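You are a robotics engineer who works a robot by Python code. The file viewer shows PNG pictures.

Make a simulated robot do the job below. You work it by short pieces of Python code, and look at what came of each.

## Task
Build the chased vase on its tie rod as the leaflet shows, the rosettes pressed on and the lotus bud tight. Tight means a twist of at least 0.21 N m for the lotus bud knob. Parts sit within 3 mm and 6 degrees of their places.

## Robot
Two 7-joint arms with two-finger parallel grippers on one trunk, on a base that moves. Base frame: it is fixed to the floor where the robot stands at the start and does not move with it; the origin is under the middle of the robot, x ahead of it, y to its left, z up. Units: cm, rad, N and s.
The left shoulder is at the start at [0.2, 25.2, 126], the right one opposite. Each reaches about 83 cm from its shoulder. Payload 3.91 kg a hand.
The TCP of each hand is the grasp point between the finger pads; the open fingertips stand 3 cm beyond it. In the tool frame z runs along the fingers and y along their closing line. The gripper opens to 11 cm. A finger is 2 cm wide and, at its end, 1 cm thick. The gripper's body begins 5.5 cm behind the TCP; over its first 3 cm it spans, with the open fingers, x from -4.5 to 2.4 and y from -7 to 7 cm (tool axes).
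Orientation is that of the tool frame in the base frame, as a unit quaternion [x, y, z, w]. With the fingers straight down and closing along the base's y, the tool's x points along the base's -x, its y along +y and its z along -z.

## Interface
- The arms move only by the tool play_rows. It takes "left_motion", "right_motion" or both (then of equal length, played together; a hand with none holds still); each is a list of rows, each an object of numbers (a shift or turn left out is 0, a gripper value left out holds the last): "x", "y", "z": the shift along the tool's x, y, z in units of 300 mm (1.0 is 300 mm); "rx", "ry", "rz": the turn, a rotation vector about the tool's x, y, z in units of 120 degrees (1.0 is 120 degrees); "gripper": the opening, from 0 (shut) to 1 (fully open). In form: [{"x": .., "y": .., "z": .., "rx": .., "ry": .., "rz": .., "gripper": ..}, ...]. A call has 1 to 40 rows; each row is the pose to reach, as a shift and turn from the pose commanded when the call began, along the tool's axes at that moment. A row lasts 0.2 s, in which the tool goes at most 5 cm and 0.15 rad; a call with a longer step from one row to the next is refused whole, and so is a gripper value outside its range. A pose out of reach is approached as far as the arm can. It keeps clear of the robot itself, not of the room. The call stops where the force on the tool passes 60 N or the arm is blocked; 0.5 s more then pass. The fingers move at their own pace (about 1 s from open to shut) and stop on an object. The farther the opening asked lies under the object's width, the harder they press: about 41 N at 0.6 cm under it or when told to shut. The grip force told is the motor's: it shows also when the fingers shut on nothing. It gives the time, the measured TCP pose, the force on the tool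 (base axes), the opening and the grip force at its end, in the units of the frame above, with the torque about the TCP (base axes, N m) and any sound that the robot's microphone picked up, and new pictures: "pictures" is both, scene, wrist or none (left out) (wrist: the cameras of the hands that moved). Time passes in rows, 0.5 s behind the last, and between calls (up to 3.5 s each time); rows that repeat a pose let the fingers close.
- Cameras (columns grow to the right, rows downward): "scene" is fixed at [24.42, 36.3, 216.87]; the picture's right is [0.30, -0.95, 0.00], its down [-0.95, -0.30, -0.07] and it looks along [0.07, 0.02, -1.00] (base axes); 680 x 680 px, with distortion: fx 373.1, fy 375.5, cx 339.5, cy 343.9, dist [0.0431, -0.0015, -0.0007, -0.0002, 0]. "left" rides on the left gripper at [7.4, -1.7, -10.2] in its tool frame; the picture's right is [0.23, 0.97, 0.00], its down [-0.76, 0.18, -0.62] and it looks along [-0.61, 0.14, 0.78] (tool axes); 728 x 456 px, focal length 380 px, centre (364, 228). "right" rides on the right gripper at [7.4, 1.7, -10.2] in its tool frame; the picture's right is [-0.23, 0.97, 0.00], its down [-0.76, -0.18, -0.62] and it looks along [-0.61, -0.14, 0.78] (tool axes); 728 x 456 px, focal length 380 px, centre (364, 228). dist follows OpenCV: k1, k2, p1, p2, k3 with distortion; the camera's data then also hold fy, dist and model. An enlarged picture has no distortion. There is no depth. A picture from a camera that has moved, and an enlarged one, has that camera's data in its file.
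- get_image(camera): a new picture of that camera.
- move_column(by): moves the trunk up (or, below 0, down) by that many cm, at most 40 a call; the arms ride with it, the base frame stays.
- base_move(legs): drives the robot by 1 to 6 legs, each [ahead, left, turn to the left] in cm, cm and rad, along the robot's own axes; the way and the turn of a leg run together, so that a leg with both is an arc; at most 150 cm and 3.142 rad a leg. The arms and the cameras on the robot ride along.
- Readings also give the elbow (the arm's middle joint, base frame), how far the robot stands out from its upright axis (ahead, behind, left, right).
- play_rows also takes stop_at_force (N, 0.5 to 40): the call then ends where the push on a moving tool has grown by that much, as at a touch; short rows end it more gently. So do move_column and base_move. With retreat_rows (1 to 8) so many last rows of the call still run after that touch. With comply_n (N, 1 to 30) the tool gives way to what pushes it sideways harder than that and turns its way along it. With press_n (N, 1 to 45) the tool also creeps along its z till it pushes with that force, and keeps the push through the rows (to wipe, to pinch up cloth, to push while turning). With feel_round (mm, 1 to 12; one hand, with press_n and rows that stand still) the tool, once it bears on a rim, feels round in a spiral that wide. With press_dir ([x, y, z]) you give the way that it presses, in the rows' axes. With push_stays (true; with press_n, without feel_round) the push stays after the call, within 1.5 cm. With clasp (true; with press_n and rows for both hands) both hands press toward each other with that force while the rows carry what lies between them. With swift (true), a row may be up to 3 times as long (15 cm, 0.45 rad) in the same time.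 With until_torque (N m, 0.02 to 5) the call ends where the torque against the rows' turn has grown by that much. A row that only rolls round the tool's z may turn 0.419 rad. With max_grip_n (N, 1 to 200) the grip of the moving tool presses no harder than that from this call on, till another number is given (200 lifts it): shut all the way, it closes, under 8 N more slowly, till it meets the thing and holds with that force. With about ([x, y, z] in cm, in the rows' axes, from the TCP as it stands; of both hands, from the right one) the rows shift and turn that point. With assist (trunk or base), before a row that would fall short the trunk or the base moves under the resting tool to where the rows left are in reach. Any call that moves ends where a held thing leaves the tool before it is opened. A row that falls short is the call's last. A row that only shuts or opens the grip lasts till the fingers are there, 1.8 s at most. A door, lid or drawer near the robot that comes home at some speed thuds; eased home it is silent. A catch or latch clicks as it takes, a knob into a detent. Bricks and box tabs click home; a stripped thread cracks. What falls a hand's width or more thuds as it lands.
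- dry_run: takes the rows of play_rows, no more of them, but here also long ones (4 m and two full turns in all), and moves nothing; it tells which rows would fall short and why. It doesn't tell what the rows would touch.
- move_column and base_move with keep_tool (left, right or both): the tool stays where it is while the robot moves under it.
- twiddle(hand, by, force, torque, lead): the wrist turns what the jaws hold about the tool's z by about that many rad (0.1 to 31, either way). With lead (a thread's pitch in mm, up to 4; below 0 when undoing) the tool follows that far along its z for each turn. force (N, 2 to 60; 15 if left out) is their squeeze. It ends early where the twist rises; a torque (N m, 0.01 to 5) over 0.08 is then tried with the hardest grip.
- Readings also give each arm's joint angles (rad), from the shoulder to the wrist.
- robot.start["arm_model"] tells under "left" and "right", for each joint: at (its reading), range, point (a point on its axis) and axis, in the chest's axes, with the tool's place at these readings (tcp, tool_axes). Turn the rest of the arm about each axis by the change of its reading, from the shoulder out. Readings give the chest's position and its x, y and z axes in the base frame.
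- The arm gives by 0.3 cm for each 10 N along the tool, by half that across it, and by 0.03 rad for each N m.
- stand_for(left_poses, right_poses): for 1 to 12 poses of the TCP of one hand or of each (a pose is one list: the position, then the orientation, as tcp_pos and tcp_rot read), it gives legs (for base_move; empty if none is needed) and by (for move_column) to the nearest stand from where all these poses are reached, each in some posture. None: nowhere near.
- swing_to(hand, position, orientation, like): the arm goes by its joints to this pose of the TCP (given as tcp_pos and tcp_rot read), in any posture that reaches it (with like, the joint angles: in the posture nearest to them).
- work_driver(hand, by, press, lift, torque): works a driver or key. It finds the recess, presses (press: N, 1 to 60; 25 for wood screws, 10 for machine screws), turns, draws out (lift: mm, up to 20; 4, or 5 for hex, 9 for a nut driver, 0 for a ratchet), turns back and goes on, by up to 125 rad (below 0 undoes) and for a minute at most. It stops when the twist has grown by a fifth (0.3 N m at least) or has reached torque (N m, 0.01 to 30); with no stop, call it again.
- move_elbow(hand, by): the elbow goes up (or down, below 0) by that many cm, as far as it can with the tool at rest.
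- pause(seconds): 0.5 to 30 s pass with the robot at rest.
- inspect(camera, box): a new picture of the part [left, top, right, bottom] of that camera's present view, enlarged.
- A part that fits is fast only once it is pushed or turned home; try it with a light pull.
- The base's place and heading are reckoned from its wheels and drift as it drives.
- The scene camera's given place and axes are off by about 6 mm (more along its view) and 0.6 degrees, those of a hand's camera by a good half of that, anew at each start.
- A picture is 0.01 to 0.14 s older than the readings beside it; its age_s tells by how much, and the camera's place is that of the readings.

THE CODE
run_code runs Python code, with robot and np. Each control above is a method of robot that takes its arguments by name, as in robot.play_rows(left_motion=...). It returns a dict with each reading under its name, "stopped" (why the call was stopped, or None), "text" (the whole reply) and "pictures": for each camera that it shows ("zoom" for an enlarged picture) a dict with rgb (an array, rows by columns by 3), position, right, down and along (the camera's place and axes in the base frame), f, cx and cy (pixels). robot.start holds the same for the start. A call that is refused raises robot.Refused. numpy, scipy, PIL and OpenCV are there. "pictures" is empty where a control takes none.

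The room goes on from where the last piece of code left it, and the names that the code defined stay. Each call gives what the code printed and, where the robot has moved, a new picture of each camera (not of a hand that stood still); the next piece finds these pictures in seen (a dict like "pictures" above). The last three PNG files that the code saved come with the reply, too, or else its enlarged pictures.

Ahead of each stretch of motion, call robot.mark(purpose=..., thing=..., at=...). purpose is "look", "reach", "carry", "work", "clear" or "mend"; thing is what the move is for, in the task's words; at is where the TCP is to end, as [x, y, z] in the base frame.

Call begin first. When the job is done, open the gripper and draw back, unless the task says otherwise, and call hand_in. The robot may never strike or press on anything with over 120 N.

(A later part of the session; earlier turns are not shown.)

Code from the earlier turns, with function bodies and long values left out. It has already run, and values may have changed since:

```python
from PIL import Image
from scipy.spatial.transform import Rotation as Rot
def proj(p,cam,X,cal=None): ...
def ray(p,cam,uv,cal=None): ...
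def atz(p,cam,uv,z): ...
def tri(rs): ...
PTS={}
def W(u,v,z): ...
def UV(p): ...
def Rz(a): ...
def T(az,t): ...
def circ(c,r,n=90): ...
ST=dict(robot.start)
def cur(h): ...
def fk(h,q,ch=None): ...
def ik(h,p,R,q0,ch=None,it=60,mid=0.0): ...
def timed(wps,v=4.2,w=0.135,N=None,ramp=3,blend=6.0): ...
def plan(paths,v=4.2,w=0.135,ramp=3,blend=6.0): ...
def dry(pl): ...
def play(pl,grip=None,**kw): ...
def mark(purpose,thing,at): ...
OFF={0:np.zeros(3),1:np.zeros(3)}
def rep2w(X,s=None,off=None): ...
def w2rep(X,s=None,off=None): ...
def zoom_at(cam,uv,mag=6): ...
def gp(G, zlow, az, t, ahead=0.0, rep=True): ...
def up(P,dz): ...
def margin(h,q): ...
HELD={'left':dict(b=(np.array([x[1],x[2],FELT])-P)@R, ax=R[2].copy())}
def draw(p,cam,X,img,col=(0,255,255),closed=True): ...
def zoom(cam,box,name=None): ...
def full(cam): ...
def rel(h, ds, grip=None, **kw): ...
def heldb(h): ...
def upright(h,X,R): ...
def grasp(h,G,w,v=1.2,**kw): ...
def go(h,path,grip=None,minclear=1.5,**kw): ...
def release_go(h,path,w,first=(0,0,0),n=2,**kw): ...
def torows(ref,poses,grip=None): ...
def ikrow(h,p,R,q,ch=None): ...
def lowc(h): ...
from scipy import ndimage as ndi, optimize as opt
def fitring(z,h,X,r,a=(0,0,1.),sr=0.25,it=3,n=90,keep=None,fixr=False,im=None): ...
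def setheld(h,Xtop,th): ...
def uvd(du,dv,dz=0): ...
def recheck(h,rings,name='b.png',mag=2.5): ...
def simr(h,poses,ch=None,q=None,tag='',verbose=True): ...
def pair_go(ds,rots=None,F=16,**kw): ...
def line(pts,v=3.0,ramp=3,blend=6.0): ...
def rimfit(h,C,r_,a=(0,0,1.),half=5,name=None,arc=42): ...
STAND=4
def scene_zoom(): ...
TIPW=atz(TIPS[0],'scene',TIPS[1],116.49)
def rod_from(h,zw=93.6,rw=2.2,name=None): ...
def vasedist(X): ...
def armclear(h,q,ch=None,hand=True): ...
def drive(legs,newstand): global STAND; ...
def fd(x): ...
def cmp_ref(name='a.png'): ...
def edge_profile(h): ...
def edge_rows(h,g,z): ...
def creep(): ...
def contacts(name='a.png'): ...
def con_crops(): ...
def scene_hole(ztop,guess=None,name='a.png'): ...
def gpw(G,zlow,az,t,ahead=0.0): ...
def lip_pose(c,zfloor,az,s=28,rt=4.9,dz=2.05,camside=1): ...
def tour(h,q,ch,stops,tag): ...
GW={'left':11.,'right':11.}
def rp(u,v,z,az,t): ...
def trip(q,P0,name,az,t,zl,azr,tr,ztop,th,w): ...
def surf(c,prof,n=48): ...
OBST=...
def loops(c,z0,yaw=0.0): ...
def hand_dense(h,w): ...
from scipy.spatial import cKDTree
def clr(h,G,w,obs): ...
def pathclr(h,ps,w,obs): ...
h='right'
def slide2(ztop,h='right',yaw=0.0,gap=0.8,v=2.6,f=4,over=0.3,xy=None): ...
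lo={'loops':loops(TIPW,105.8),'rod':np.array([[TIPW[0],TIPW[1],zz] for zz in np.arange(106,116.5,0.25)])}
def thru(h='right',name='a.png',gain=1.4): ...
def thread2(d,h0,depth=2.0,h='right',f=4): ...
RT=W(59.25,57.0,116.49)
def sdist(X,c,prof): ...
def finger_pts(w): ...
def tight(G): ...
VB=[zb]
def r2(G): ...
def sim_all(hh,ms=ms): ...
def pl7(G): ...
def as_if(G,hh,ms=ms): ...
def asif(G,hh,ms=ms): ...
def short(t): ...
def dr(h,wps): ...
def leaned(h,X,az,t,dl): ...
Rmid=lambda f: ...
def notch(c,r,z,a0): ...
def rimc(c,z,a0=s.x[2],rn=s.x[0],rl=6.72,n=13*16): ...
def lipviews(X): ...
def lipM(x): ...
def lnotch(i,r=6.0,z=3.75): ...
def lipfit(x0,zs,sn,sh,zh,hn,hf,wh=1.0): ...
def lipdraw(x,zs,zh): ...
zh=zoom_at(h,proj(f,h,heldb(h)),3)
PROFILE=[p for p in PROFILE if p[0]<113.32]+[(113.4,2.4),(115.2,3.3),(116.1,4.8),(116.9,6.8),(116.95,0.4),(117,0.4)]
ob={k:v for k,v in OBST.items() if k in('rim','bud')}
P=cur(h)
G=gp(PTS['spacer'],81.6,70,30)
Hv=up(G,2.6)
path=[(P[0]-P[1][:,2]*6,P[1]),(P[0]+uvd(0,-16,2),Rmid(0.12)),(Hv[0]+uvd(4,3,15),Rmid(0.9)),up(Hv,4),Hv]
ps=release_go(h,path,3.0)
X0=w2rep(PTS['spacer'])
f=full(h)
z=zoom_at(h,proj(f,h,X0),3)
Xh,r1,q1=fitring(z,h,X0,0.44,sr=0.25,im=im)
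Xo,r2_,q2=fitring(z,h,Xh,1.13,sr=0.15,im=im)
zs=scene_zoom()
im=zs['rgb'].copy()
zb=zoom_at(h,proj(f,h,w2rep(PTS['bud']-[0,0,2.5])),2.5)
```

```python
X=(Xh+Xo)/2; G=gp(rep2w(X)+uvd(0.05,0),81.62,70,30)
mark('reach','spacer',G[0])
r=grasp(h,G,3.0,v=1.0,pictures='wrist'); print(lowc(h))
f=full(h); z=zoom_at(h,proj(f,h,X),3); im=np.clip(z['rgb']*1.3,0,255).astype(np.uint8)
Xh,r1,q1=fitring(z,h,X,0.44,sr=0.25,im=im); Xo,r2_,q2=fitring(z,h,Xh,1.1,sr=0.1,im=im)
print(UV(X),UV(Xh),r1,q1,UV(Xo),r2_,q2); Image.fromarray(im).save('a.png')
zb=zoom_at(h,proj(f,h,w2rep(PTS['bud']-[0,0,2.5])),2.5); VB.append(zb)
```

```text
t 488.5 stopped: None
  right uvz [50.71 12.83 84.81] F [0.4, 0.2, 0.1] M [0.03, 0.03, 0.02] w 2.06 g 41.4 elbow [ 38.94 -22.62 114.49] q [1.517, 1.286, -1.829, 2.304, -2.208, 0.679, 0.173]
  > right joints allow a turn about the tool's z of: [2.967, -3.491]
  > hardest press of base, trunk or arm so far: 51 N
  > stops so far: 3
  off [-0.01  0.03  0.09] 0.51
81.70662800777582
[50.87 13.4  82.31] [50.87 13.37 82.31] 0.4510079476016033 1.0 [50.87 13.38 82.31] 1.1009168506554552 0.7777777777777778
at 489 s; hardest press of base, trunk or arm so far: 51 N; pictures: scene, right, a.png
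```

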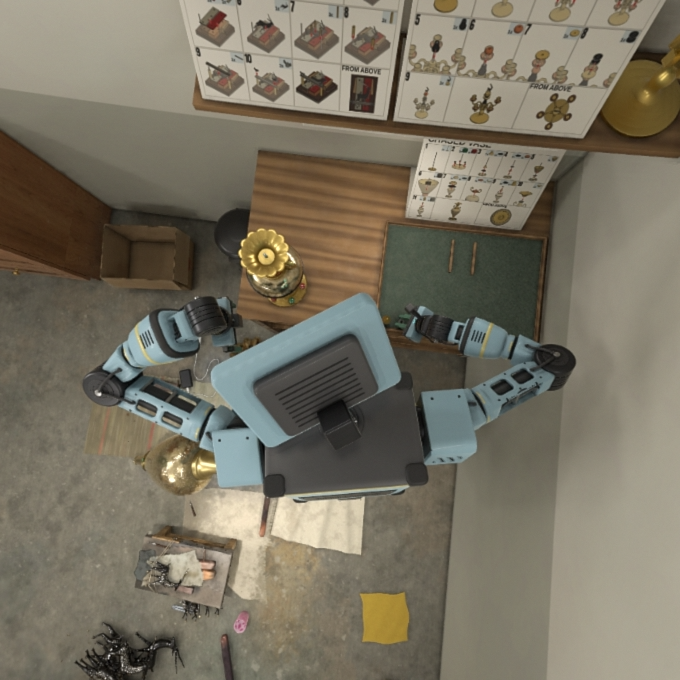

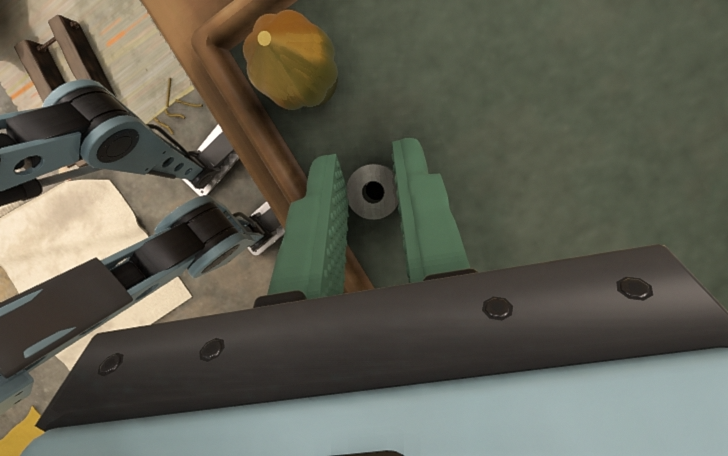

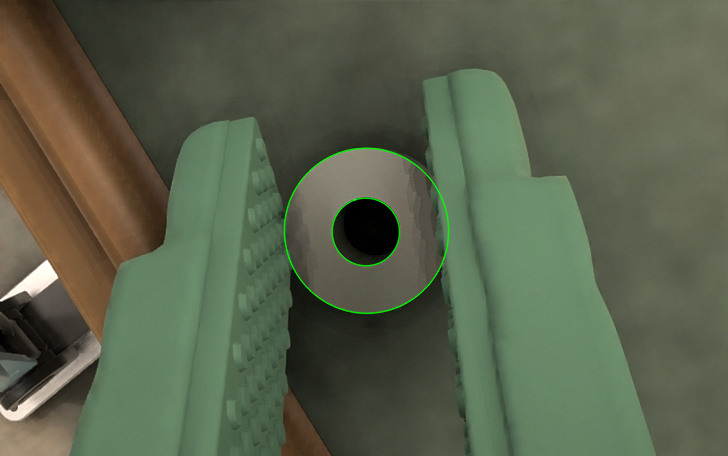

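```python
setheld(h,(Xh+Xo)/2,1.52); GW[h]=2.1
P=cur(h); Hh=upright(h,RT+[0,0,1.2],P[1])
path=[(P[0]+uvd(0.5,-0.5,8),P[1]),(P[0]+uvd(5,4,21),P[1]),(Hh[0]+uvd(0,-16,2.2),Hh[1]),(Hh[0]+uvd(0,-2,1.2),Hh[1]),Hh]
pl=plan({h:path}); print(pathclr(h,pl[h][:6],2.1,ob),pathclr(h,pl[h][-9:],2.1,lo)); print([UV(p+R@HELD[h]['b']-RT).round(1).tolist() for p,R in pl[h][-8:]])
mark('carry','spacer',Hh[0]-[0,0,4])
r=go(h,path)
o=recheck(h,[(1.52,0.445),(1.52,1.1)],mag=3)
z=thru()
```

```text
held [-1.49 -0.02  3.78] [ 0.49 -0.   -0.87]
{'bud': 2.03, 'rim': 0.93} {'loops': 9.06, 'rod': 2.55, 'lip': 3.16}
[[-0.7, -20.8, -0.3], [-0.3, -17.5, 1.7], [-0.1, -13.7, 2.8], [0.0, -9.7, 2.9], [-0.0, -5.7, 2.6], [-0.0, -2.4, 2.2], [0.0, -0.6, 1.5], [0.0, 0.0, 1.2]]
 right err 0.01 clear 1.7 end 1.7 margin 0.09 q [ 2.26 -0.1  -1.45  1.13 -1.42  1.29  0.26] elbow [ 50.73  18.11 130.9 ] min v -23.8 min z 119.2
every row is in reach
t 492.9 stopped: None
  right uvz [ 58.89  56.56 121.82] F [1.0, -0.2, -0.4] M [0.0, 0.02, -0.02] w 2.06 g 41.1 elbow [ 51.    17.87 131.08] q [2.236, -0.093, -1.447, 1.148, -1.443, 1.279, 0.269]
  > right joints allow a turn about the tool's z of: [2.793, -3.142]
  > hardest press of base, trunk or arm so far: 51 N
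  > stops so far: 3
ring 1.52 0.445 moved [0. 0. 0.] 0.456 0.96
ring 1.52 1.1 moved [0. 0. 0.] 1.099 0.71
off [-0.17  0.13  1.31] tilt 0.49
at 493 s; hardest press of base, trunk or arm so far: 51 N; pictures: scene, right, b.png, a.png
```

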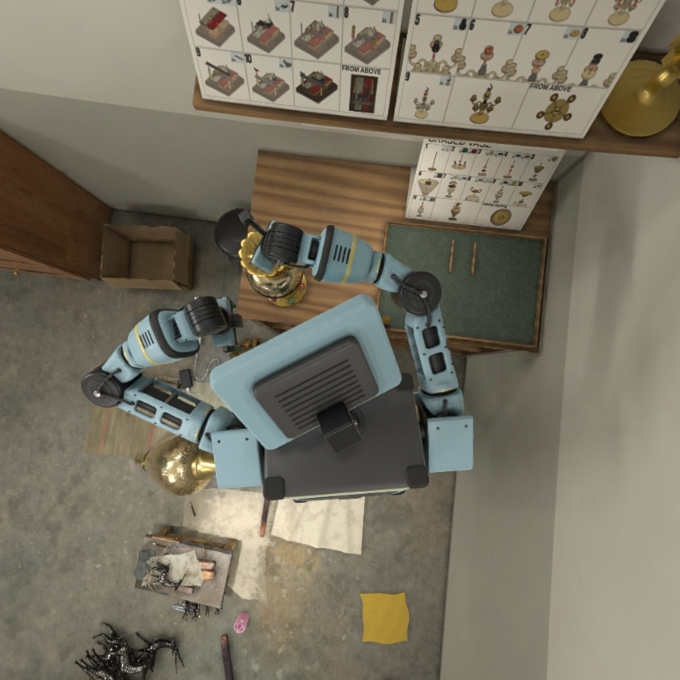

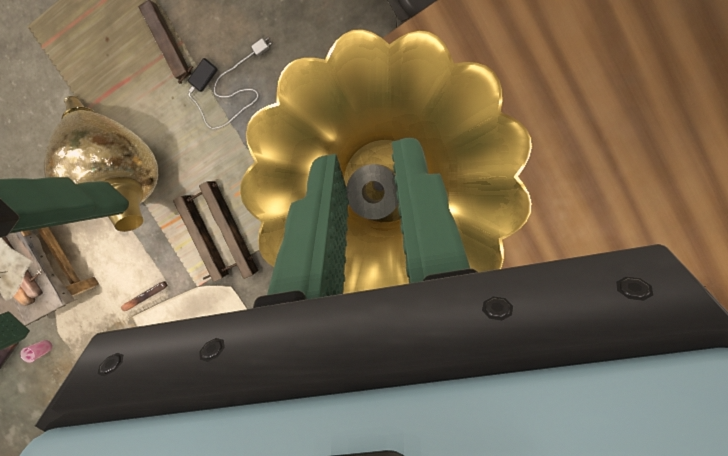

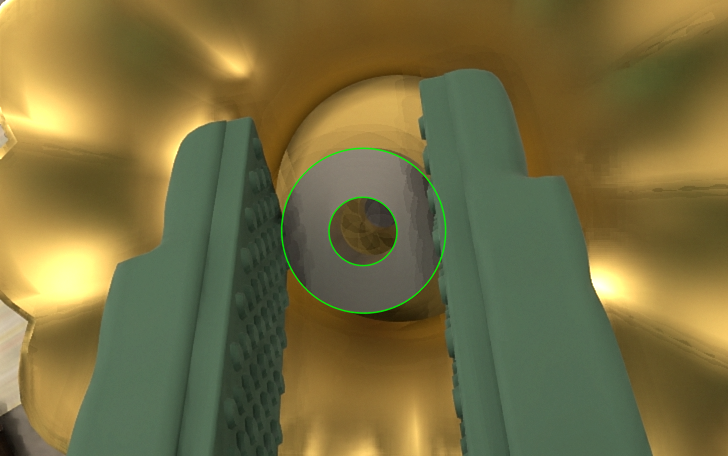

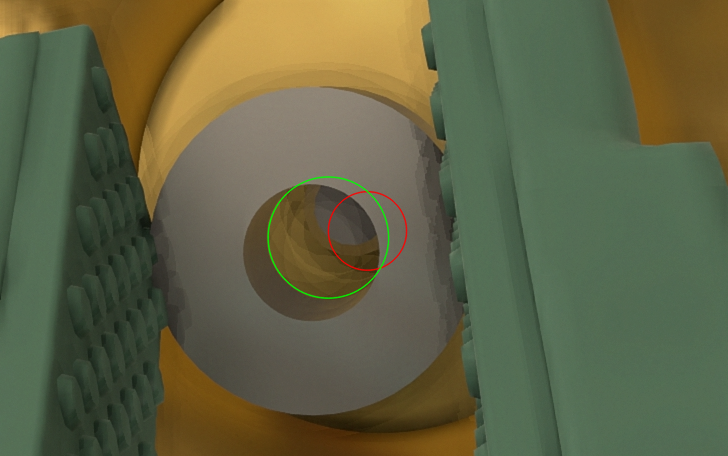

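```python
Xt=atz(z,h,(353,206),116.5); d=(Xt-heldb(h))*[1,1,0]; print(UV(Xt),UV(d))
zs_=[-0.4,-0.85,-1.1,-1.4,-1.7,-2.2,-2.7,-3.2,-3.6,-3.9,-4.15,-4.4]
r=rel(h,[d+[0,0,k] for k in zs_],stop_at_force=4); print(UV(heldb(h)))
o=recheck(h,[(1.52,0.445),(1.52,1.1)],mag=3)
```

```text
[ 59.25  57.22 116.5 ] [ 0.17  0.09 -0.  ]
t 496.1 stopped: stopped in row 12 (right hand): the force on the tool changed by as much as was asked; the commanded pose now lies on the row's line, as far along as the tool got
  right uvz [ 59.08  56.45 117.89] F [0.9, -0.1, 0.4] M [-0.01, 0.0, -0.01] w 2.06 g 41.4 elbow [ 51.65  17.37 128.93] q [2.178, -0.073, -1.491, 1.215, -1.492, 1.22, 0.305]
  > right joints allow a turn about the tool's z of: [2.618, -3.316]
  > hardest press of base, trunk or arm so far: 51 N
  > stops so far: 3
  > stopped in row 12 (right hand): the force on the tool changed by as much as was asked; the commanded pose now lies on the row's line, as far along as the tool got
[ 59.27  57.01 113.87]
ring 1.52 0.445 moved [0.06 0.02 0.  ] 0.392 0.57
ring 1.52 1.1 moved [0. 0. 0.] 1.101 0.73
off [ 0.02  0.01 -2.62] tilt 0.48
at 496 s; hardest press of base, trunk or arm so far: 51 N; pictures: scene, right, b.png
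```

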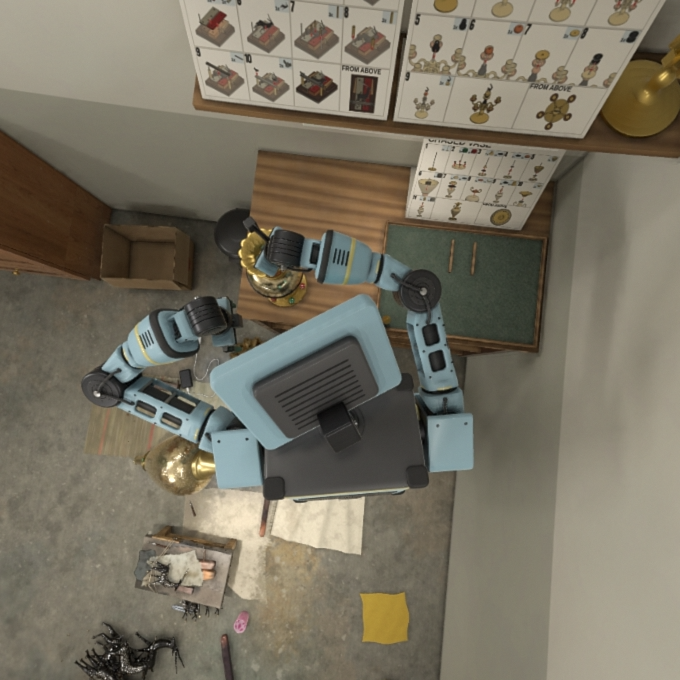

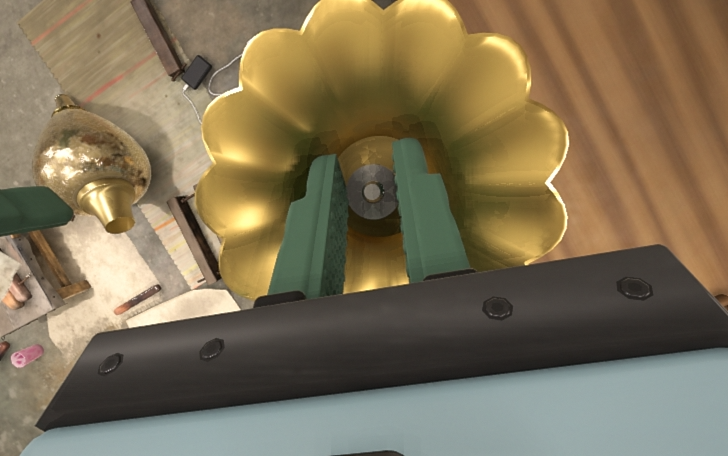

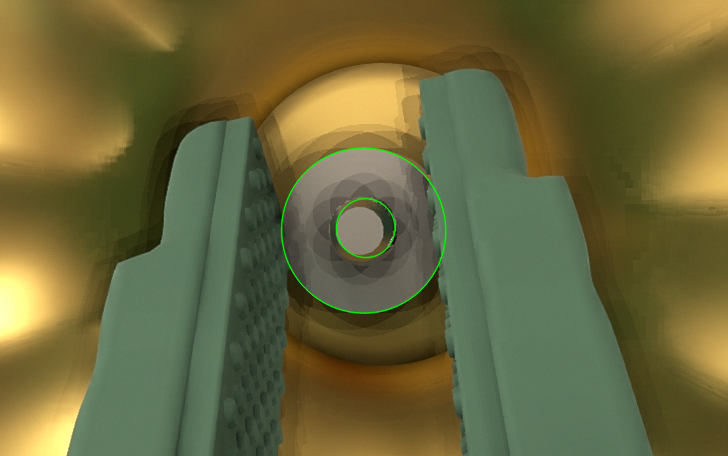

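```python
def tipfit(zb,guess=None):
    g=zb['rgb'].astype(float); b=g.sum(2); 
    c=np.array(guess,int); w=40; sub=b[c[1]-w:c[1]+w,c[0]-w:c[0]+w]; m=sub>(b[c[1],c[0]]*0.85); lab,_=ndi.label(m); m=lab==lab[w,w]; yy,xx=np.nonzero(m); return np.array([xx.mean()+c[0]-w,yy.mean()+c[1]-w]),np.sqrt(m.sum()/np.pi)
gs=[(188,379),(333,150),tuple(proj(VB[2],'right',w2rep(PTS['bud'])))]
print(gs[2]); T_=[tipfit(a,g) for a,g in zip(VB,gs)]; print(T_)
Xb=tri([ray(a,'right',t[0]) for a,t in zip(VB,T_)]); print(UV(Xb),UV(w2rep(PTS['bud'])),[ (proj(a,'right',Xb)-t[0]).round(1) for a,t in zip(VB,T_)])
ims=[]
for a in VB:
    im=np.clip(a['rgb']*1.6,0,255).astype(np.uint8)
    for zz,rr,col in((80.8,1.35,(0,255,255)),(83.0,1.65,(255,0,0)),(84.0,1.55,(0,255,0)),(85,1.1,(255,0,255))): draw(a,'right',circ(np.r_[Xb[:2],zz],rr),im,col)
    ims.append(im)
Image.fromarray(ims[0]).resize((1456,912),Image.BICUBIC).save('a.png'); Image.fromarray(np.hstack([ims[1][:,150:550],ims[2][:,150:550]])).resize((1400,798),Image.BICUBIC).save('b.png')
zz=zoom('scene',[414,220,434,240]); Image.fromarray(np.clip(zz['rgb']*1.2,0,255).astype(np.uint8)).save('c.png')
```

```text
(np.float64(296.31845015162895), np.float64(78.70429912247482))
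[(array([187.45, 378.32]), np.float64(21.850968611841584)), (array([333.14, 149.36]), np.float64(14.149802769282841)), (array([307.32,  82.82]), np.float64(36.182987188372536))]
[50.79 19.01 85.95] [50.77 19.02 86.39] [array([-5. , -2.2]), array([-5. , -4.6]), array([5. , 9.4])]
at 496 s; hardest press of base, trunk or arm so far: 51 N; pictures: a.png, b.png, c.png
```

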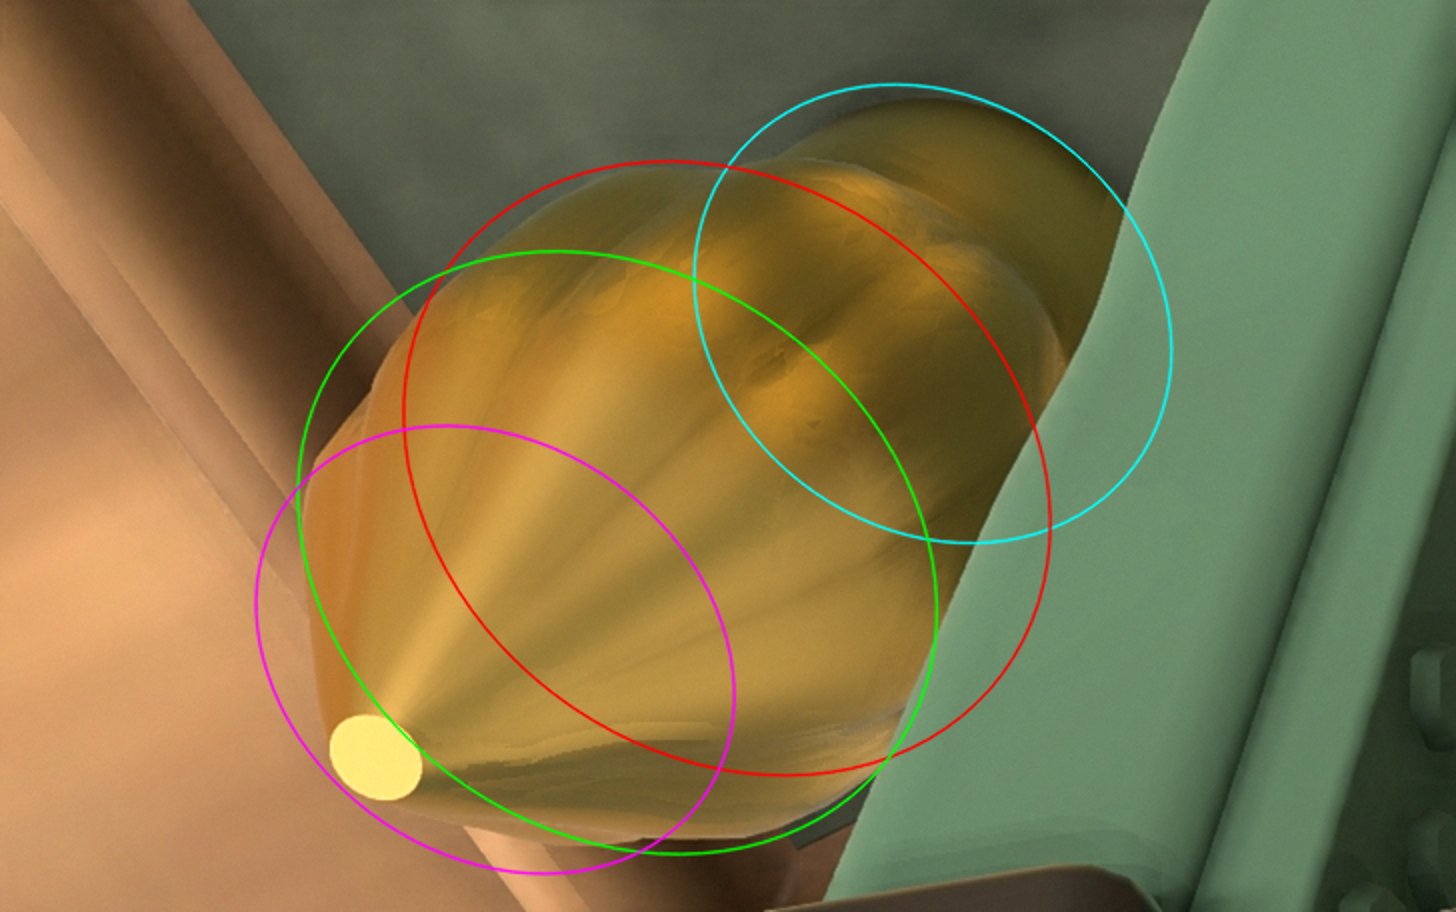

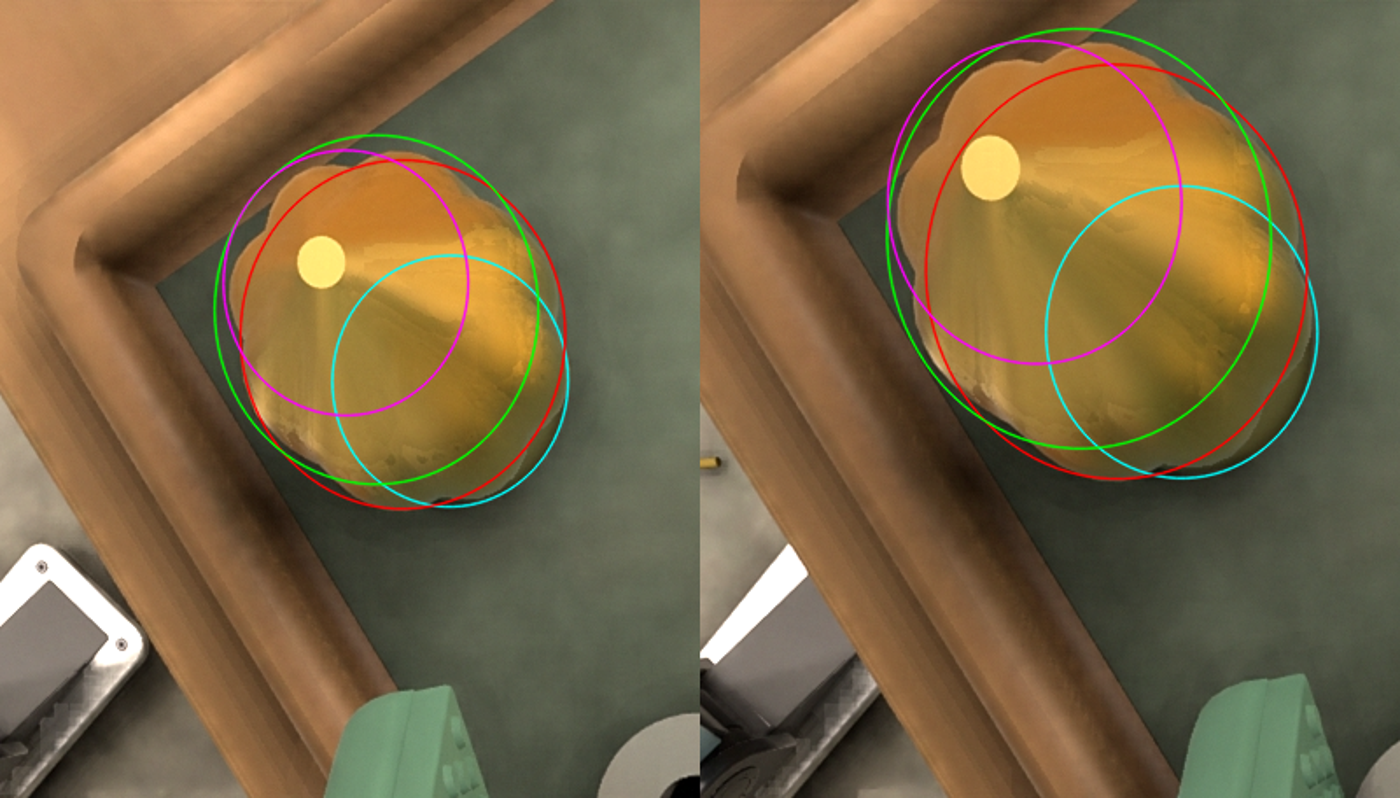

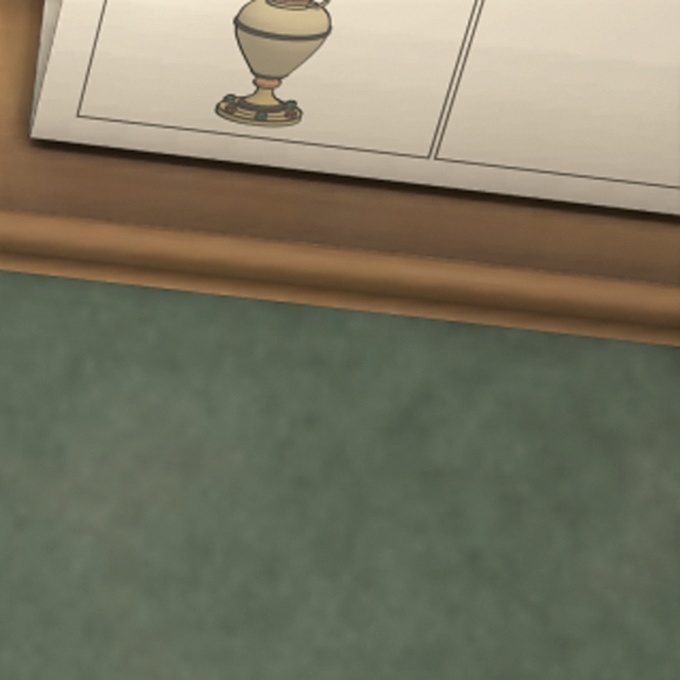

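```python
for (x_,y_),zz in(((1063,62),83.7),((942,138),83.7),((913,275),83.5),((1195,100),83.4),((1157,466),82.7),((1300,250),82.8)):
    Y=atz(VB[2],'right',(150+(x_-700)/1.75,y_/1.75),zz); c=atz(VB[2],'right',(297,96),86.1); dd=UV(rep2w(Y)-rep2w(c)); print(np.round(np.degrees(np.arctan2(dd[1],dd[0])),0),np.round(np.hypot(*dd[:2]),2),end=' | ')
print(); PL=cur('left'); print(UV(PL[0]),UV(PL[1][:,0]),UV(PL[1][:,2]),ST['left_gripper_width'])
def segs(h,q):
    P_,R_,pts,_=fk(h,q,None); t=np.linspace(0,1,12)[:,None]
    return np.vstack([pts[1]+t*(pts[3]-pts[1]),pts[3]+t*(pts[5]-pts[3]),pts[5]+t*(P_-pts[5]),[P_+R_@[8,0,-11]]])
def both(plx):
    q={k:np.array(ST[k+'_joint angles']) for k in plx}; out=[]
    for i in range(len(plx['left'])):
        for k in q: q[k],e,a=ikrow(k,*plx[k][i],q[k],None); q[k],e,a=ik(k,*plx[k][i],q[k],None)
        A,B=segs('left',q['left']),segs('right',q['right']); out.append(np.linalg.norm(A[:,None]-B[None],axis=2).min())
    return np.round(out,0)
P=cur('right')
def vert(Xrep,az): return (np.array(Xrep,float),Rz(-OFF[STAND][2])@T(az,0))
BX=np.r_[Xb[:2],0]
rp_=[(P[0]-P[1][:,2]*7,P[1]),(P[0]+uvd(1,-17,6),P[1]),(w2rep(W(66,-4,110)),Rz(-OFF[STAND][2])@T(55,20))]
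psr=[P]*2+timed([P]+rp_)
for azl in(67.5,90,112.5,135):
    Hv=vert(BX+[0,0,91.0],azl); lp=[vert(w2rep(W(44,37,108)),azl),(Hv[0]+uvd(-0.5,1,5),Hv[1]),Hv]
    psl=timed([PL]+lp); k0=9; N=max(len(psr),k0+len(psl))
    plx={'right':psr+[psr[-1]]*(N-len(psr)),'left':[PL]*k0+psl+[psl[-1]]*(N-k0-len(psl))}
    print(azl,len(psr),len(psl),both(plx)); GW['left']=5; simr('left',psl+[up(Hv,-3),up(Hv,-5.8)]); dry(plx)
```

```text
59.0 1.5 | 105.0 1.43 | 148.0 1.42 | 22.0 1.61 | -107.0 1.48 | -22.0 1.72 | 
[ 38.84  62.72 116.02] [-0.28  0.96 -0.  ] [ 0. -0. -1.] 10.91
67.5 21 16 [21. 21. 21. 21. 22. 24. 27. 30. 33. 35. 37. 37. 37. 37. 37. 36. 36. 36. 35. 34. 32. 29. 27. 27. 27.]
 left R err 0.01 clear 1.0 margin 0.07 q [ 1.68 -0.33 -1.84  1.24  1.42 -1.32 -0.54] elbow [ 43.01  47.74 112.36] min v 47.7
every row is in reach
90 21 16 [21. 21. 21. 21. 22. 24. 27. 30. 33. 35. 37. 37. 37. 37. 37. 36. 36. 36. 35. 34. 32. 29. 27. 27. 27.]
 left R err 0.01 clear 1.3 margin 0.07 q [ 1.69 -0.33 -1.86  1.24  1.44 -1.3  -0.15] elbow [ 43.06  47.67 112.66] min v 47.7
every row is in reach
112.5 21 16 [21. 21. 21. 21. 22. 24. 27. 30. 33. 35. 37. 37. 37. 37. 37. 36. 36. 36. 35. 34. 32. 29. 27. 27. 27.]
 left R err 0.01 clear 1.7 margin 0.07 q [ 1.7  -0.34 -1.87  1.24  1.45 -1.29  0.25] elbow [ 43.12  47.58 113.  ] min v 47.6
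every row is in reach
135 21 16 [21. 21. 21. 21. 22. 24. 27. 30. 33. 35. 37. 37. 37. 37. 37. 36. 36. 36. 35. 34. 32. 29. 27. 27. 27.]
 left R err 0.01 clear 2.0 margin 0.06 q [ 1.71 -0.34 -1.89  1.24  1.47 -1.28  0.64] elbow [ 43.18  47.49 113.35] min v 47.5
every row is in reach
at 496 s; hardest press of base, trunk or arm so far: 51 N; pictures: scene
```

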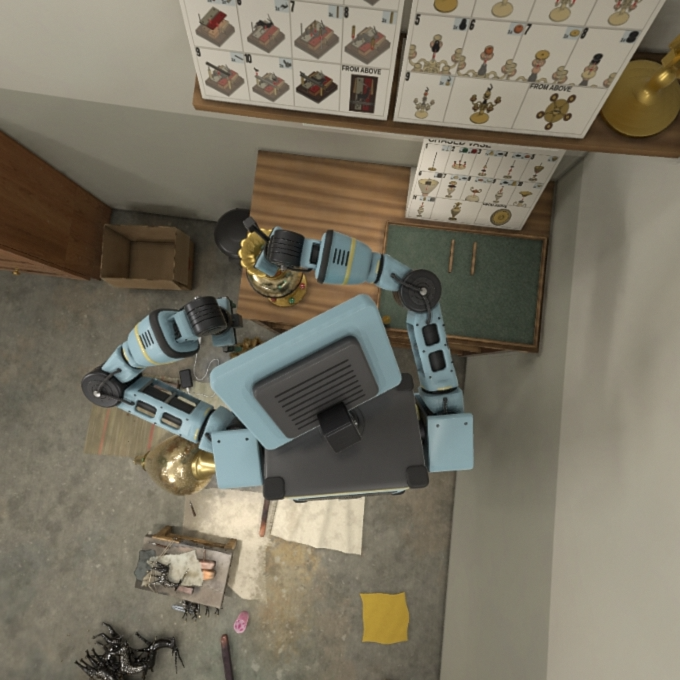

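```python
VP=w2rep(np.vstack([surf(TIPW,[p for p in PROFILE if p[0]>94],n=60),loops(TIPW,105.9)])); VT=cKDTree(VP)
def armgap(h,q):
    P_,R_,pts,axs=fk(h,q,None); e=pts[3]; a=axs[3]; d=VP-e; al=d@a; rr=np.linalg.norm(d-np.outer(al,a),axis=1)
    drum=np.hypot(np.maximum(rr-5.0,0),np.maximum(abs(al)-6.5,0)).min(); t=np.linspace(0,1,20)[:,None]
    fore=VT.query(e+t*(pts[5]-e))[0].min()-6; hand=VT.query(P_+hand_dense(h,5)@R_.T)[0].min()
    return drum,fore,hand
def track(h,ps,q=None,show=False):
    q=np.array(ST[h+'_joint angles'] if q is None else q); out=[]
    for p,R in ps:
        q,e,a=ikrow(h,p,R,q,None); q,e,a=ik(h,p,R,q,None); out.append([*UV(fk(h,q,None)[2][3]),*armgap(h,q),margin(h,q)])
    out=np.array(out)
    if show: print(out.round(1))
    print('  min gaps drum/fore/hand',out[:,3:6].min(0).round(1),'at elbow',out[out[:,3].argmin(),:3].round(1),'margin',out[:,6].min().round(2)); return q
Hv=vert(BX+[0,0,91.0],112.5)
for via in([(44,37,108)],[(42,40,98)],[(41,48,96),(44,30,93)],[(42,40,118),(48,24,112)],[(40,40,122),(47,22,116)],[(38,38,104)],[(36,34,106),(44,22,98)]):
    lp=[vert(w2rep(W(*v)),112.5) for v in via]+[(Hv[0]+uvd(-0.5,1,3),Hv[1]),Hv]
    psl=timed([PL]+lp); print(via,len(psl)); track('left',psl+[up(Hv,-3),up(Hv,-5.8)]); print('  ',dr('left',lp+[up(Hv,-5.8)]))
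```

```text
[(44, 37, 108)] 16
  min gaps drum/fore/hand [2.4 3.2 6.3] at elbow [ 44.6  55.7 122.2] margin 0.07
   every row is in reach
[(42, 40, 98)] 16
  min gaps drum/fore/hand [2.9 1.8 6.6] at elbow [ 44.5  57.4 118.2] margin 0.08
   every row is in reach
[(41, 48, 96), (44, 30, 93)] 17
  min gaps drum/fore/hand [2.8 2.2 5.9] at elbow [ 44.3  57.3 115.4] margin 0.09
   every row is in reach
[(42, 40, 118), (48, 24, 112)] 18
  min gaps drum/fore/hand [3.5 5.1 8.3] at elbow [ 44.2  50.1 123.3] margin 0.05
   left hand would fall short: row 10, 11, 12, 13, 14, 15, 16, 17, 18, 19 (row 10: the arm would meet the other arm; short by 0.9 cm and 0.0 rad; another
[(40, 40, 122), (47, 22, 116)] 19
  min gaps drum/fore/hand [4.1 5.6 9.2] at elbow [ 44.   48.4 122.2] margin 0.03
   left hand would fall short: row 12, 13, 14, 15, 16, 17, 18, 19, 20, 21 (row 12: the arm would meet the other arm; short by 2.7 cm and 0.0 rad; another
[(38, 38, 104)] 16
  min gaps drum/fore/hand [2.6 2.7 7.8] at elbow [ 44.7  56.1 120.9] margin 0.07
   every row is in reach
[(36, 34, 106), (44, 22, 98)] 17
  min gaps drum/fore/hand [2.6 3.8 8.3] at elbow [ 44.6  53.1 122.5] margin 0.06
   every row is in reach
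at 496 s; hardest press of base, trunk or arm so far: 51 N; pictures: scene
```

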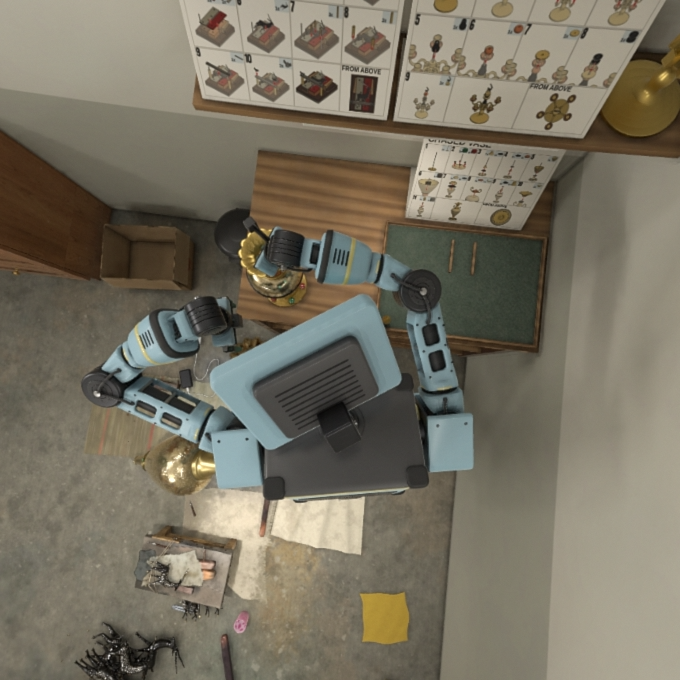

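```python
lp=[vert(w2rep(W(39,42,122)),112.5),vert(w2rep(W(47,23,115)),112.5),(Hv[0]+uvd(-0.5,0.5,5),Hv[1]),Hv]
psl=timed([PL]+lp); track('left',psl+[up(Hv,-3),up(Hv,-5.8)],show=True)
k0=11; N=max(len(psr),k0+len(psl))
plx={'right':psr+[psr[-1]]*(N-len(psr)),'left':[PL]*k0+psl+[psl[-1]]*(N-k0-len(psl))}
print(N,both(plx)); dry(plx); print(pathclr('right',psr[:7],2.7,lo)); simr('right',psr)
```

```text
[[ 22.   86.  125.3  33.5  17.2   9.3   0.2]
 [ 23.5  85.3 126.5  32.1  17.4   9.3   0.2]
 [ 26.   83.6 128.4  29.5  18.1   9.6   0.2]
 [ 28.8  81.2 130.8  26.7  19.1  10.3   0.3]
 [ 31.2  78.2 133.3  24.6  20.   11.9   0.3]
 [ 33.2  74.9 135.5  22.9  20.5  13.4   0.3]
 [ 35.2  71.2 136.8  21.2  20.2  15.    0.4]
 [ 37.   67.6 137.2  19.3  19.1  16.2   0.4]
 [ 38.7  64.1 136.9  17.6  17.8  17.3   0.5]
 [ 40.   60.5 136.3  16.2  16.7  19.    0.5]
 [ 41.   57.  135.3  14.9  15.5  21.1   0.4]
 [ 41.8  54.2 133.7  13.2  13.9  22.9   0.3]
 [ 42.6  52.6 131.7  11.   12.   23.9   0.2]
 [ 43.2  51.5 129.5   8.7  10.1  24.1   0.2]
 [ 43.7  50.2 127.    6.4   8.3  24.    0.1]
 [ 43.9  48.9 124.4   4.7   6.9  24.    0.1]
 [ 44.   48.  122.    4.4   6.   23.5   0.1]
 [ 43.9  47.6 120.4   4.9   5.7  23.3   0.1]
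 [ 43.9  47.5 119.6   5.3   5.5  23.3   0.1]
 [ 43.7  47.2 117.5   6.2   5.5  23.3   0. ]
 [ 43.4  46.8 115.4   7.1   6.1  23.6   0. ]]
  min gaps drum/fore/hand [4.4 5.5 9.3] at elbow [ 44.  48. 122.] margin 0.03
30 [21. 21. 21. 21. 22. 24. 27. 30. 33. 36. 39. 42. 44. 45. 45. 45. 43. 40. 37. 35. 33. 32. 31. 30. 29. 28. 28. 27. 27. 27.]
every row is in reach
{'loops': 6.02, 'rod': 1.24, 'lip': 0.46}
 right R err 0.01 clear -1.9 margin 0.33 q [ 2.04  1.39 -1.48  1.83 -1.38  1.44 -0.32] elbow [ 37.06 -24.2  121.55] min v -24.2
at 496 s; hardest press of base, trunk or arm so far: 51 N; pictures: scene
```

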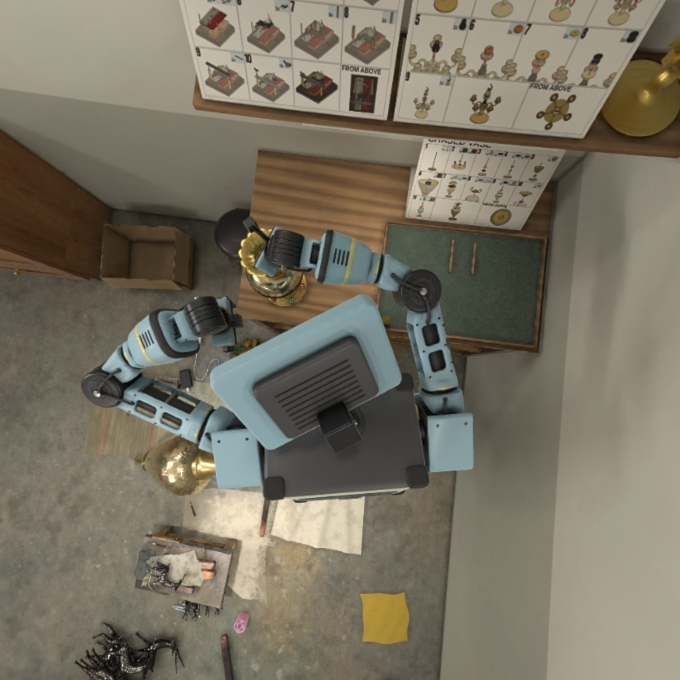

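```python
ex={'right':plx['right']+[psr[-1]]*3,'left':plx['left']+[up(Hv,-2),up(Hv,-4),(Hv[0]+uvd(0,-0.4,-6.0),Hv[1])]}
d=dry(ex); print([pathclr('right',[p],2.7,lo)['lip'] for p in psr[:9]])
if 'every row' in d['text']:
    mark('reach','lotus bud',BX+[0,0,85.2])
    r=play(plx,{'right':[2.7]*8+[6.0]*(N-8),'left':[11.0]*(k0+3)+[4.6]*(N-k0-3)},pictures='both'); GW['left']=4.6; GW['right']=6
```

```text
left hand would fall short: row 33 (row 33: the arm would meet the robot's body; short by 1.9 cm and 0.0 rad; another posture of the arm reaches the last pose; with assist the robot looks for a place from which the rows are in reach)
[0.46, 0.46, 0.79, 1.95, 3.44, 3.84, 5.34, 7.67, 10.78]
at 496 s; hardest press of base, trunk or arm so far: 51 N; pictures: scene
```

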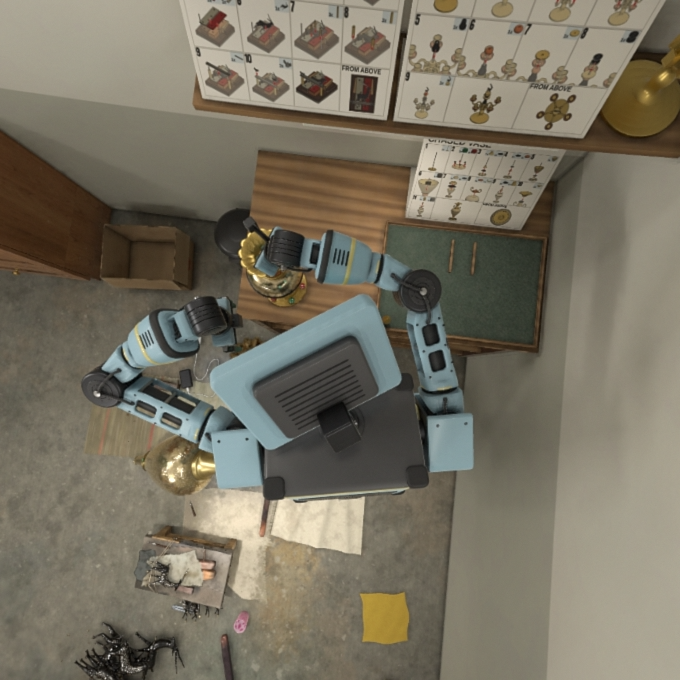

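```python
def mk(via,az,k0=11):
    Hv=vert(BX+[0,0,91.0],az); lp=[vert(w2rep(W(*v)),az) for v in via]+[(Hv[0]+uvd(-0.5,0.5,4),Hv[1]),Hv]
    psl=timed([PL]+lp); N=max(len(psr),k0+len(psl))
    plx={'right':psr+[psr[-1]]*(N-len(psr)),'left':[PL]*k0+psl+[psl[-1]]*(N-k0-len(psl))}
    ex={'right':plx['right']+[psr[-1]]*4,'left':plx['left']+[up(Hv,-2),up(Hv,-4),up(Hv,-5.8),(Hv[0]+uvd(0,-0.5,-6.0),Hv[1])]}
    print(via,az,N); track('left',psl+[up(Hv,-3),up(Hv,-5.8)])
    t=robot.dry_run(**{k+'_motion':torows(cur(k),p) for k,p in ex.items()})['text']; print('  ',short(t)); return plx,N,Hv
for az in(112.5,67.5):
    for via in([(39,42,122),(47,23,115)],[(39,44,121),(45,29,111)],[(39,42,118)],[(40,38,115)],[(40,38,112)]):
        mk(via,az)
```

```text
[(39, 42, 122), (47, 23, 115)] 112.5 30
  min gaps drum/fore/hand [4.3 5.5 9.3] at elbow [ 44.   48.1 122. ] margin 0.03
   left hand would fall short: row 34 (row 34: the arm would meet the robot's body; short by 0.5 cm and 0.0 rad; another posture of the arm reaches the l
[(39, 44, 121), (45, 29, 111)] 112.5 29
  min gaps drum/fore/hand [3.6 5.2 9.3] at elbow [ 44.2  50.  123.5] margin 0.04
   left hand would fall short: row 33 (row 33: the arm would meet the robot's body; short by 0.4 cm and 0.0 rad; another posture of the arm reaches the l
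[(39, 42, 118)] 112.5 28
  min gaps drum/fore/hand [3.2 4.8 9. ] at elbow [ 44.4  50.8 122.5] margin 0.05
   left hand would fall short: row 32 (row 32: the arm would meet the robot's body; short by 0.4 cm and 0.0 rad; another posture of the arm reaches the l
[(40, 38, 115)] 112.5 28
  min gaps drum/fore/hand [3.  4.7 8.3] at elbow [ 44.4  53.6 124.4] margin 0.05
   left hand would fall short: row 32 (row 32: the arm would meet the robot's body; short by 0.5 cm and 0.0 rad; another posture of the arm reaches the l
[(40, 38, 112)] 112.5 28
  min gaps drum/fore/hand [2.5 4.2 8. ] at elbow [ 44.5  53.9 123.5] margin 0.06
   left hand would fall short: row 32 (row 32: the arm would meet the robot's body; short by 0.4 cm and 0.0 rad; another posture of the arm reaches the l
[(39, 42, 122), (47, 23, 115)] 67.5 30
  min gaps drum/fore/hand [4.  5.2 9.3] at elbow [ 44.1  49.4 123.5] margin 0.04
   left hand would fall short: row 34 (row 34: the arm would meet the robot's body; short by 0.4 cm and 0.0 rad; the last pose is in reach with the trunk
[(39, 44, 121), (45, 29, 111)] 67.5 29
  min gaps drum/fore/hand [3.3 4.9 9.3] at elbow [ 44.3  50.4 122.6] margin 0.05
   left hand would fall short: row 33 (row 33: the arm would meet the robot's body; short by 0.4 cm and 0.0 rad; the last pose is in reach with the trunk
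[(39, 42, 118)] 67.5 28
  min gaps drum/fore/hand [2.5 4.1 9. ] at elbow [ 44.5  54.2 123.5] margin 0.06
   left hand would fall short: row 32 (row 32: the arm would meet the robot's body; short by 0.5 cm and 0.0 rad; the last pose is in reach with the trunk
[(40, 38, 115)] 67.5 28
  min gaps drum/fore/hand [2.4 3.9 8.6] at elbow [ 44.6  53.9 123. ] margin 0.06
   left hand would fall short: row 32 (row 32: the arm would meet the robot's body; short by 0.5 cm and 0.0 rad; the last pose is in reach with the trunk
[(40, 38, 112)] 67.5 28
  min gaps drum/fore/hand [2.5 3.6 8.1] at elbow [ 44.4  57.1 123.8] margin 0.07
   left hand would fall short: row 32 (row 32: the arm would meet the robot's body; short by 0.4 cm and 0.0 rad; the last pose is in reach with the trunk
at 496 s; hardest press of base, trunk or arm so far: 51 N; pictures: scene
```

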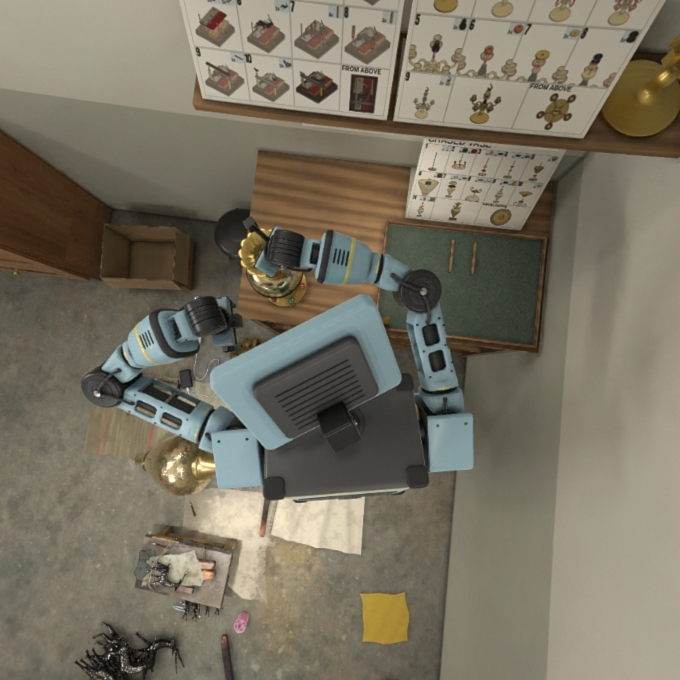

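```python
def budpose(X,zc,az=112.5,t=-2.0):
    R=Rz(-OFF[STAND][2])@T(az,t); return (np.r_[X[:2],zc]-R[:,2]*2.0,R)
Gb=budpose(BX,83.25); Hv=up(Gb,5.3)
lp=[vert(w2rep(W(39,42,122)),112.5),(w2rep(W(47,23,115)),Gb[1]),(Hv[0]+uvd(-0.5,0.5,4),Hv[1]),Hv]
psl=timed([PL]+lp); k0=11; N=max(len(psr),k0+len(psl))
plx={'right':psr+[psr[-1]]*(N-len(psr)),'left':[PL]*k0+psl+[psl[-1]]*(N-k0-len(psl))}
ex={'right':plx['right']+[psr[-1]]*4,'left':plx['left']+[up(Hv,-2),up(Hv,-4),Gb,(Gb[0]+uvd(0,-0.5,-0.2),Hv[1])]}
track('left',psl+[up(Hv,-3),Gb]); print(N,both(plx).min()); d=dry(ex)
if 'every row' in d['text']:
    mark('reach','lotus bud',Gb[0])
    r=play(plx,{'right':[2.7]*8+[6.0]*(N-8),'left':[11.0]*(k0+3)+[4.6]*(N-k0-3)},pictures='both'); GW['left']=4.6; GW['right']=6
```

```text
min gaps drum/fore/hand [3.9 5.  9.3] at elbow [ 44.1  48.8 121.8] margin 0.06
30 21.0
every row is in reach
t 502.7 stopped: None
  right uvz [ 66.31  -2.88 109.97] F [-0.8, 0.4, -0.2] M [-0.01, 0.02, -0.01] w 5.98 g 0.0 elbow [ 37.11 -24.27 121.67] q [2.04, 1.389, -1.492, 1.822, -1.379, 1.438, -0.326]
  left uvz [50.48 18.96 90.54] F [0.3, 0.2, 0.0] M [0.0, -0.02, -0.01] w 4.63 g 0.0 elbow [ 44.05  48.64 117.11] q [1.829, -0.298, -1.829, 1.356, 1.538, -1.293, 0.298]
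  > left joints allow a turn about the tool's z of: [3.142, -2.618]
  > right joints allow a turn about the tool's z of: [3.316, -2.618]
  > hardest press of base, trunk or arm so far: 51 N
  > stops so far: 3
at 503 s; hardest press of base, trunk or arm so far: 51 N; pictures: scene, right, left
```

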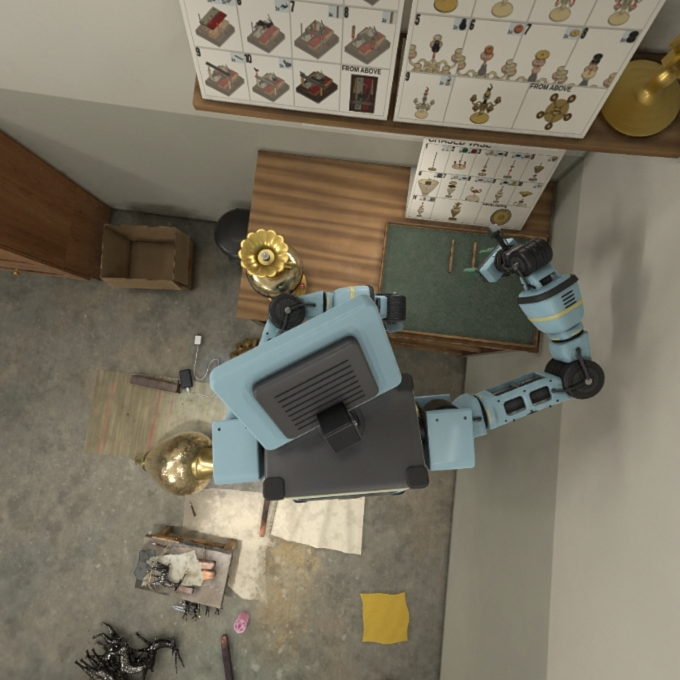

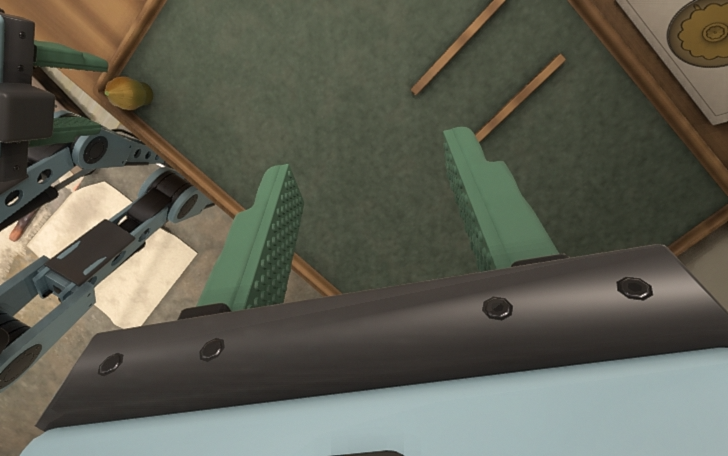

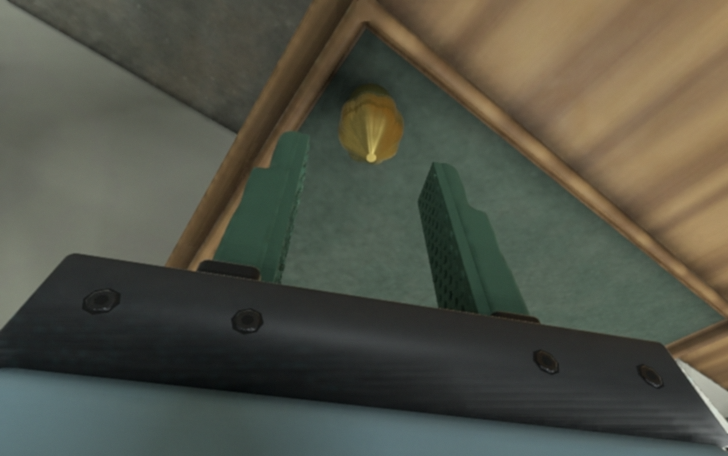

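```python
h='left'; fL=full(h); zL=zoom_at(h,(371,128),4); fR=full('right'); zR=zoom_at('right',(128,94),6)
imL=np.clip(zL['rgb']*1.6,0,255).astype(np.uint8); imR=np.clip(zR['rgb']*1.5,0,255).astype(np.uint8)
for a,cam,im in((zL,'left',imL),(zR,'right',imR)):
    for zz,rr,col in((80.8,1.25,(0,255,255)),(83.25,1.58,(255,0,0)),(86.1,0.22,(0,255,0))): draw(a,cam,circ(np.r_[BX[:2],zz],rr),im,col)
Image.fromarray(imL).resize((1456,912),Image.BICUBIC).save('a.png'); Image.fromarray(imR).save('b.png')
zs=scene_zoom(); im=zs['rgb'].copy(); draw(zs,'scene',rimc(TIPW,117.1,a0=0),im,(255,0,0)); Image.fromarray(im[150:550,160:560]).resize((1000,1000),Image.BICUBIC).save('c.png')
```

```text
at 503 s; hardest press of base, trunk or arm so far: 51 N; pictures: a.png, b.png, c.png
```

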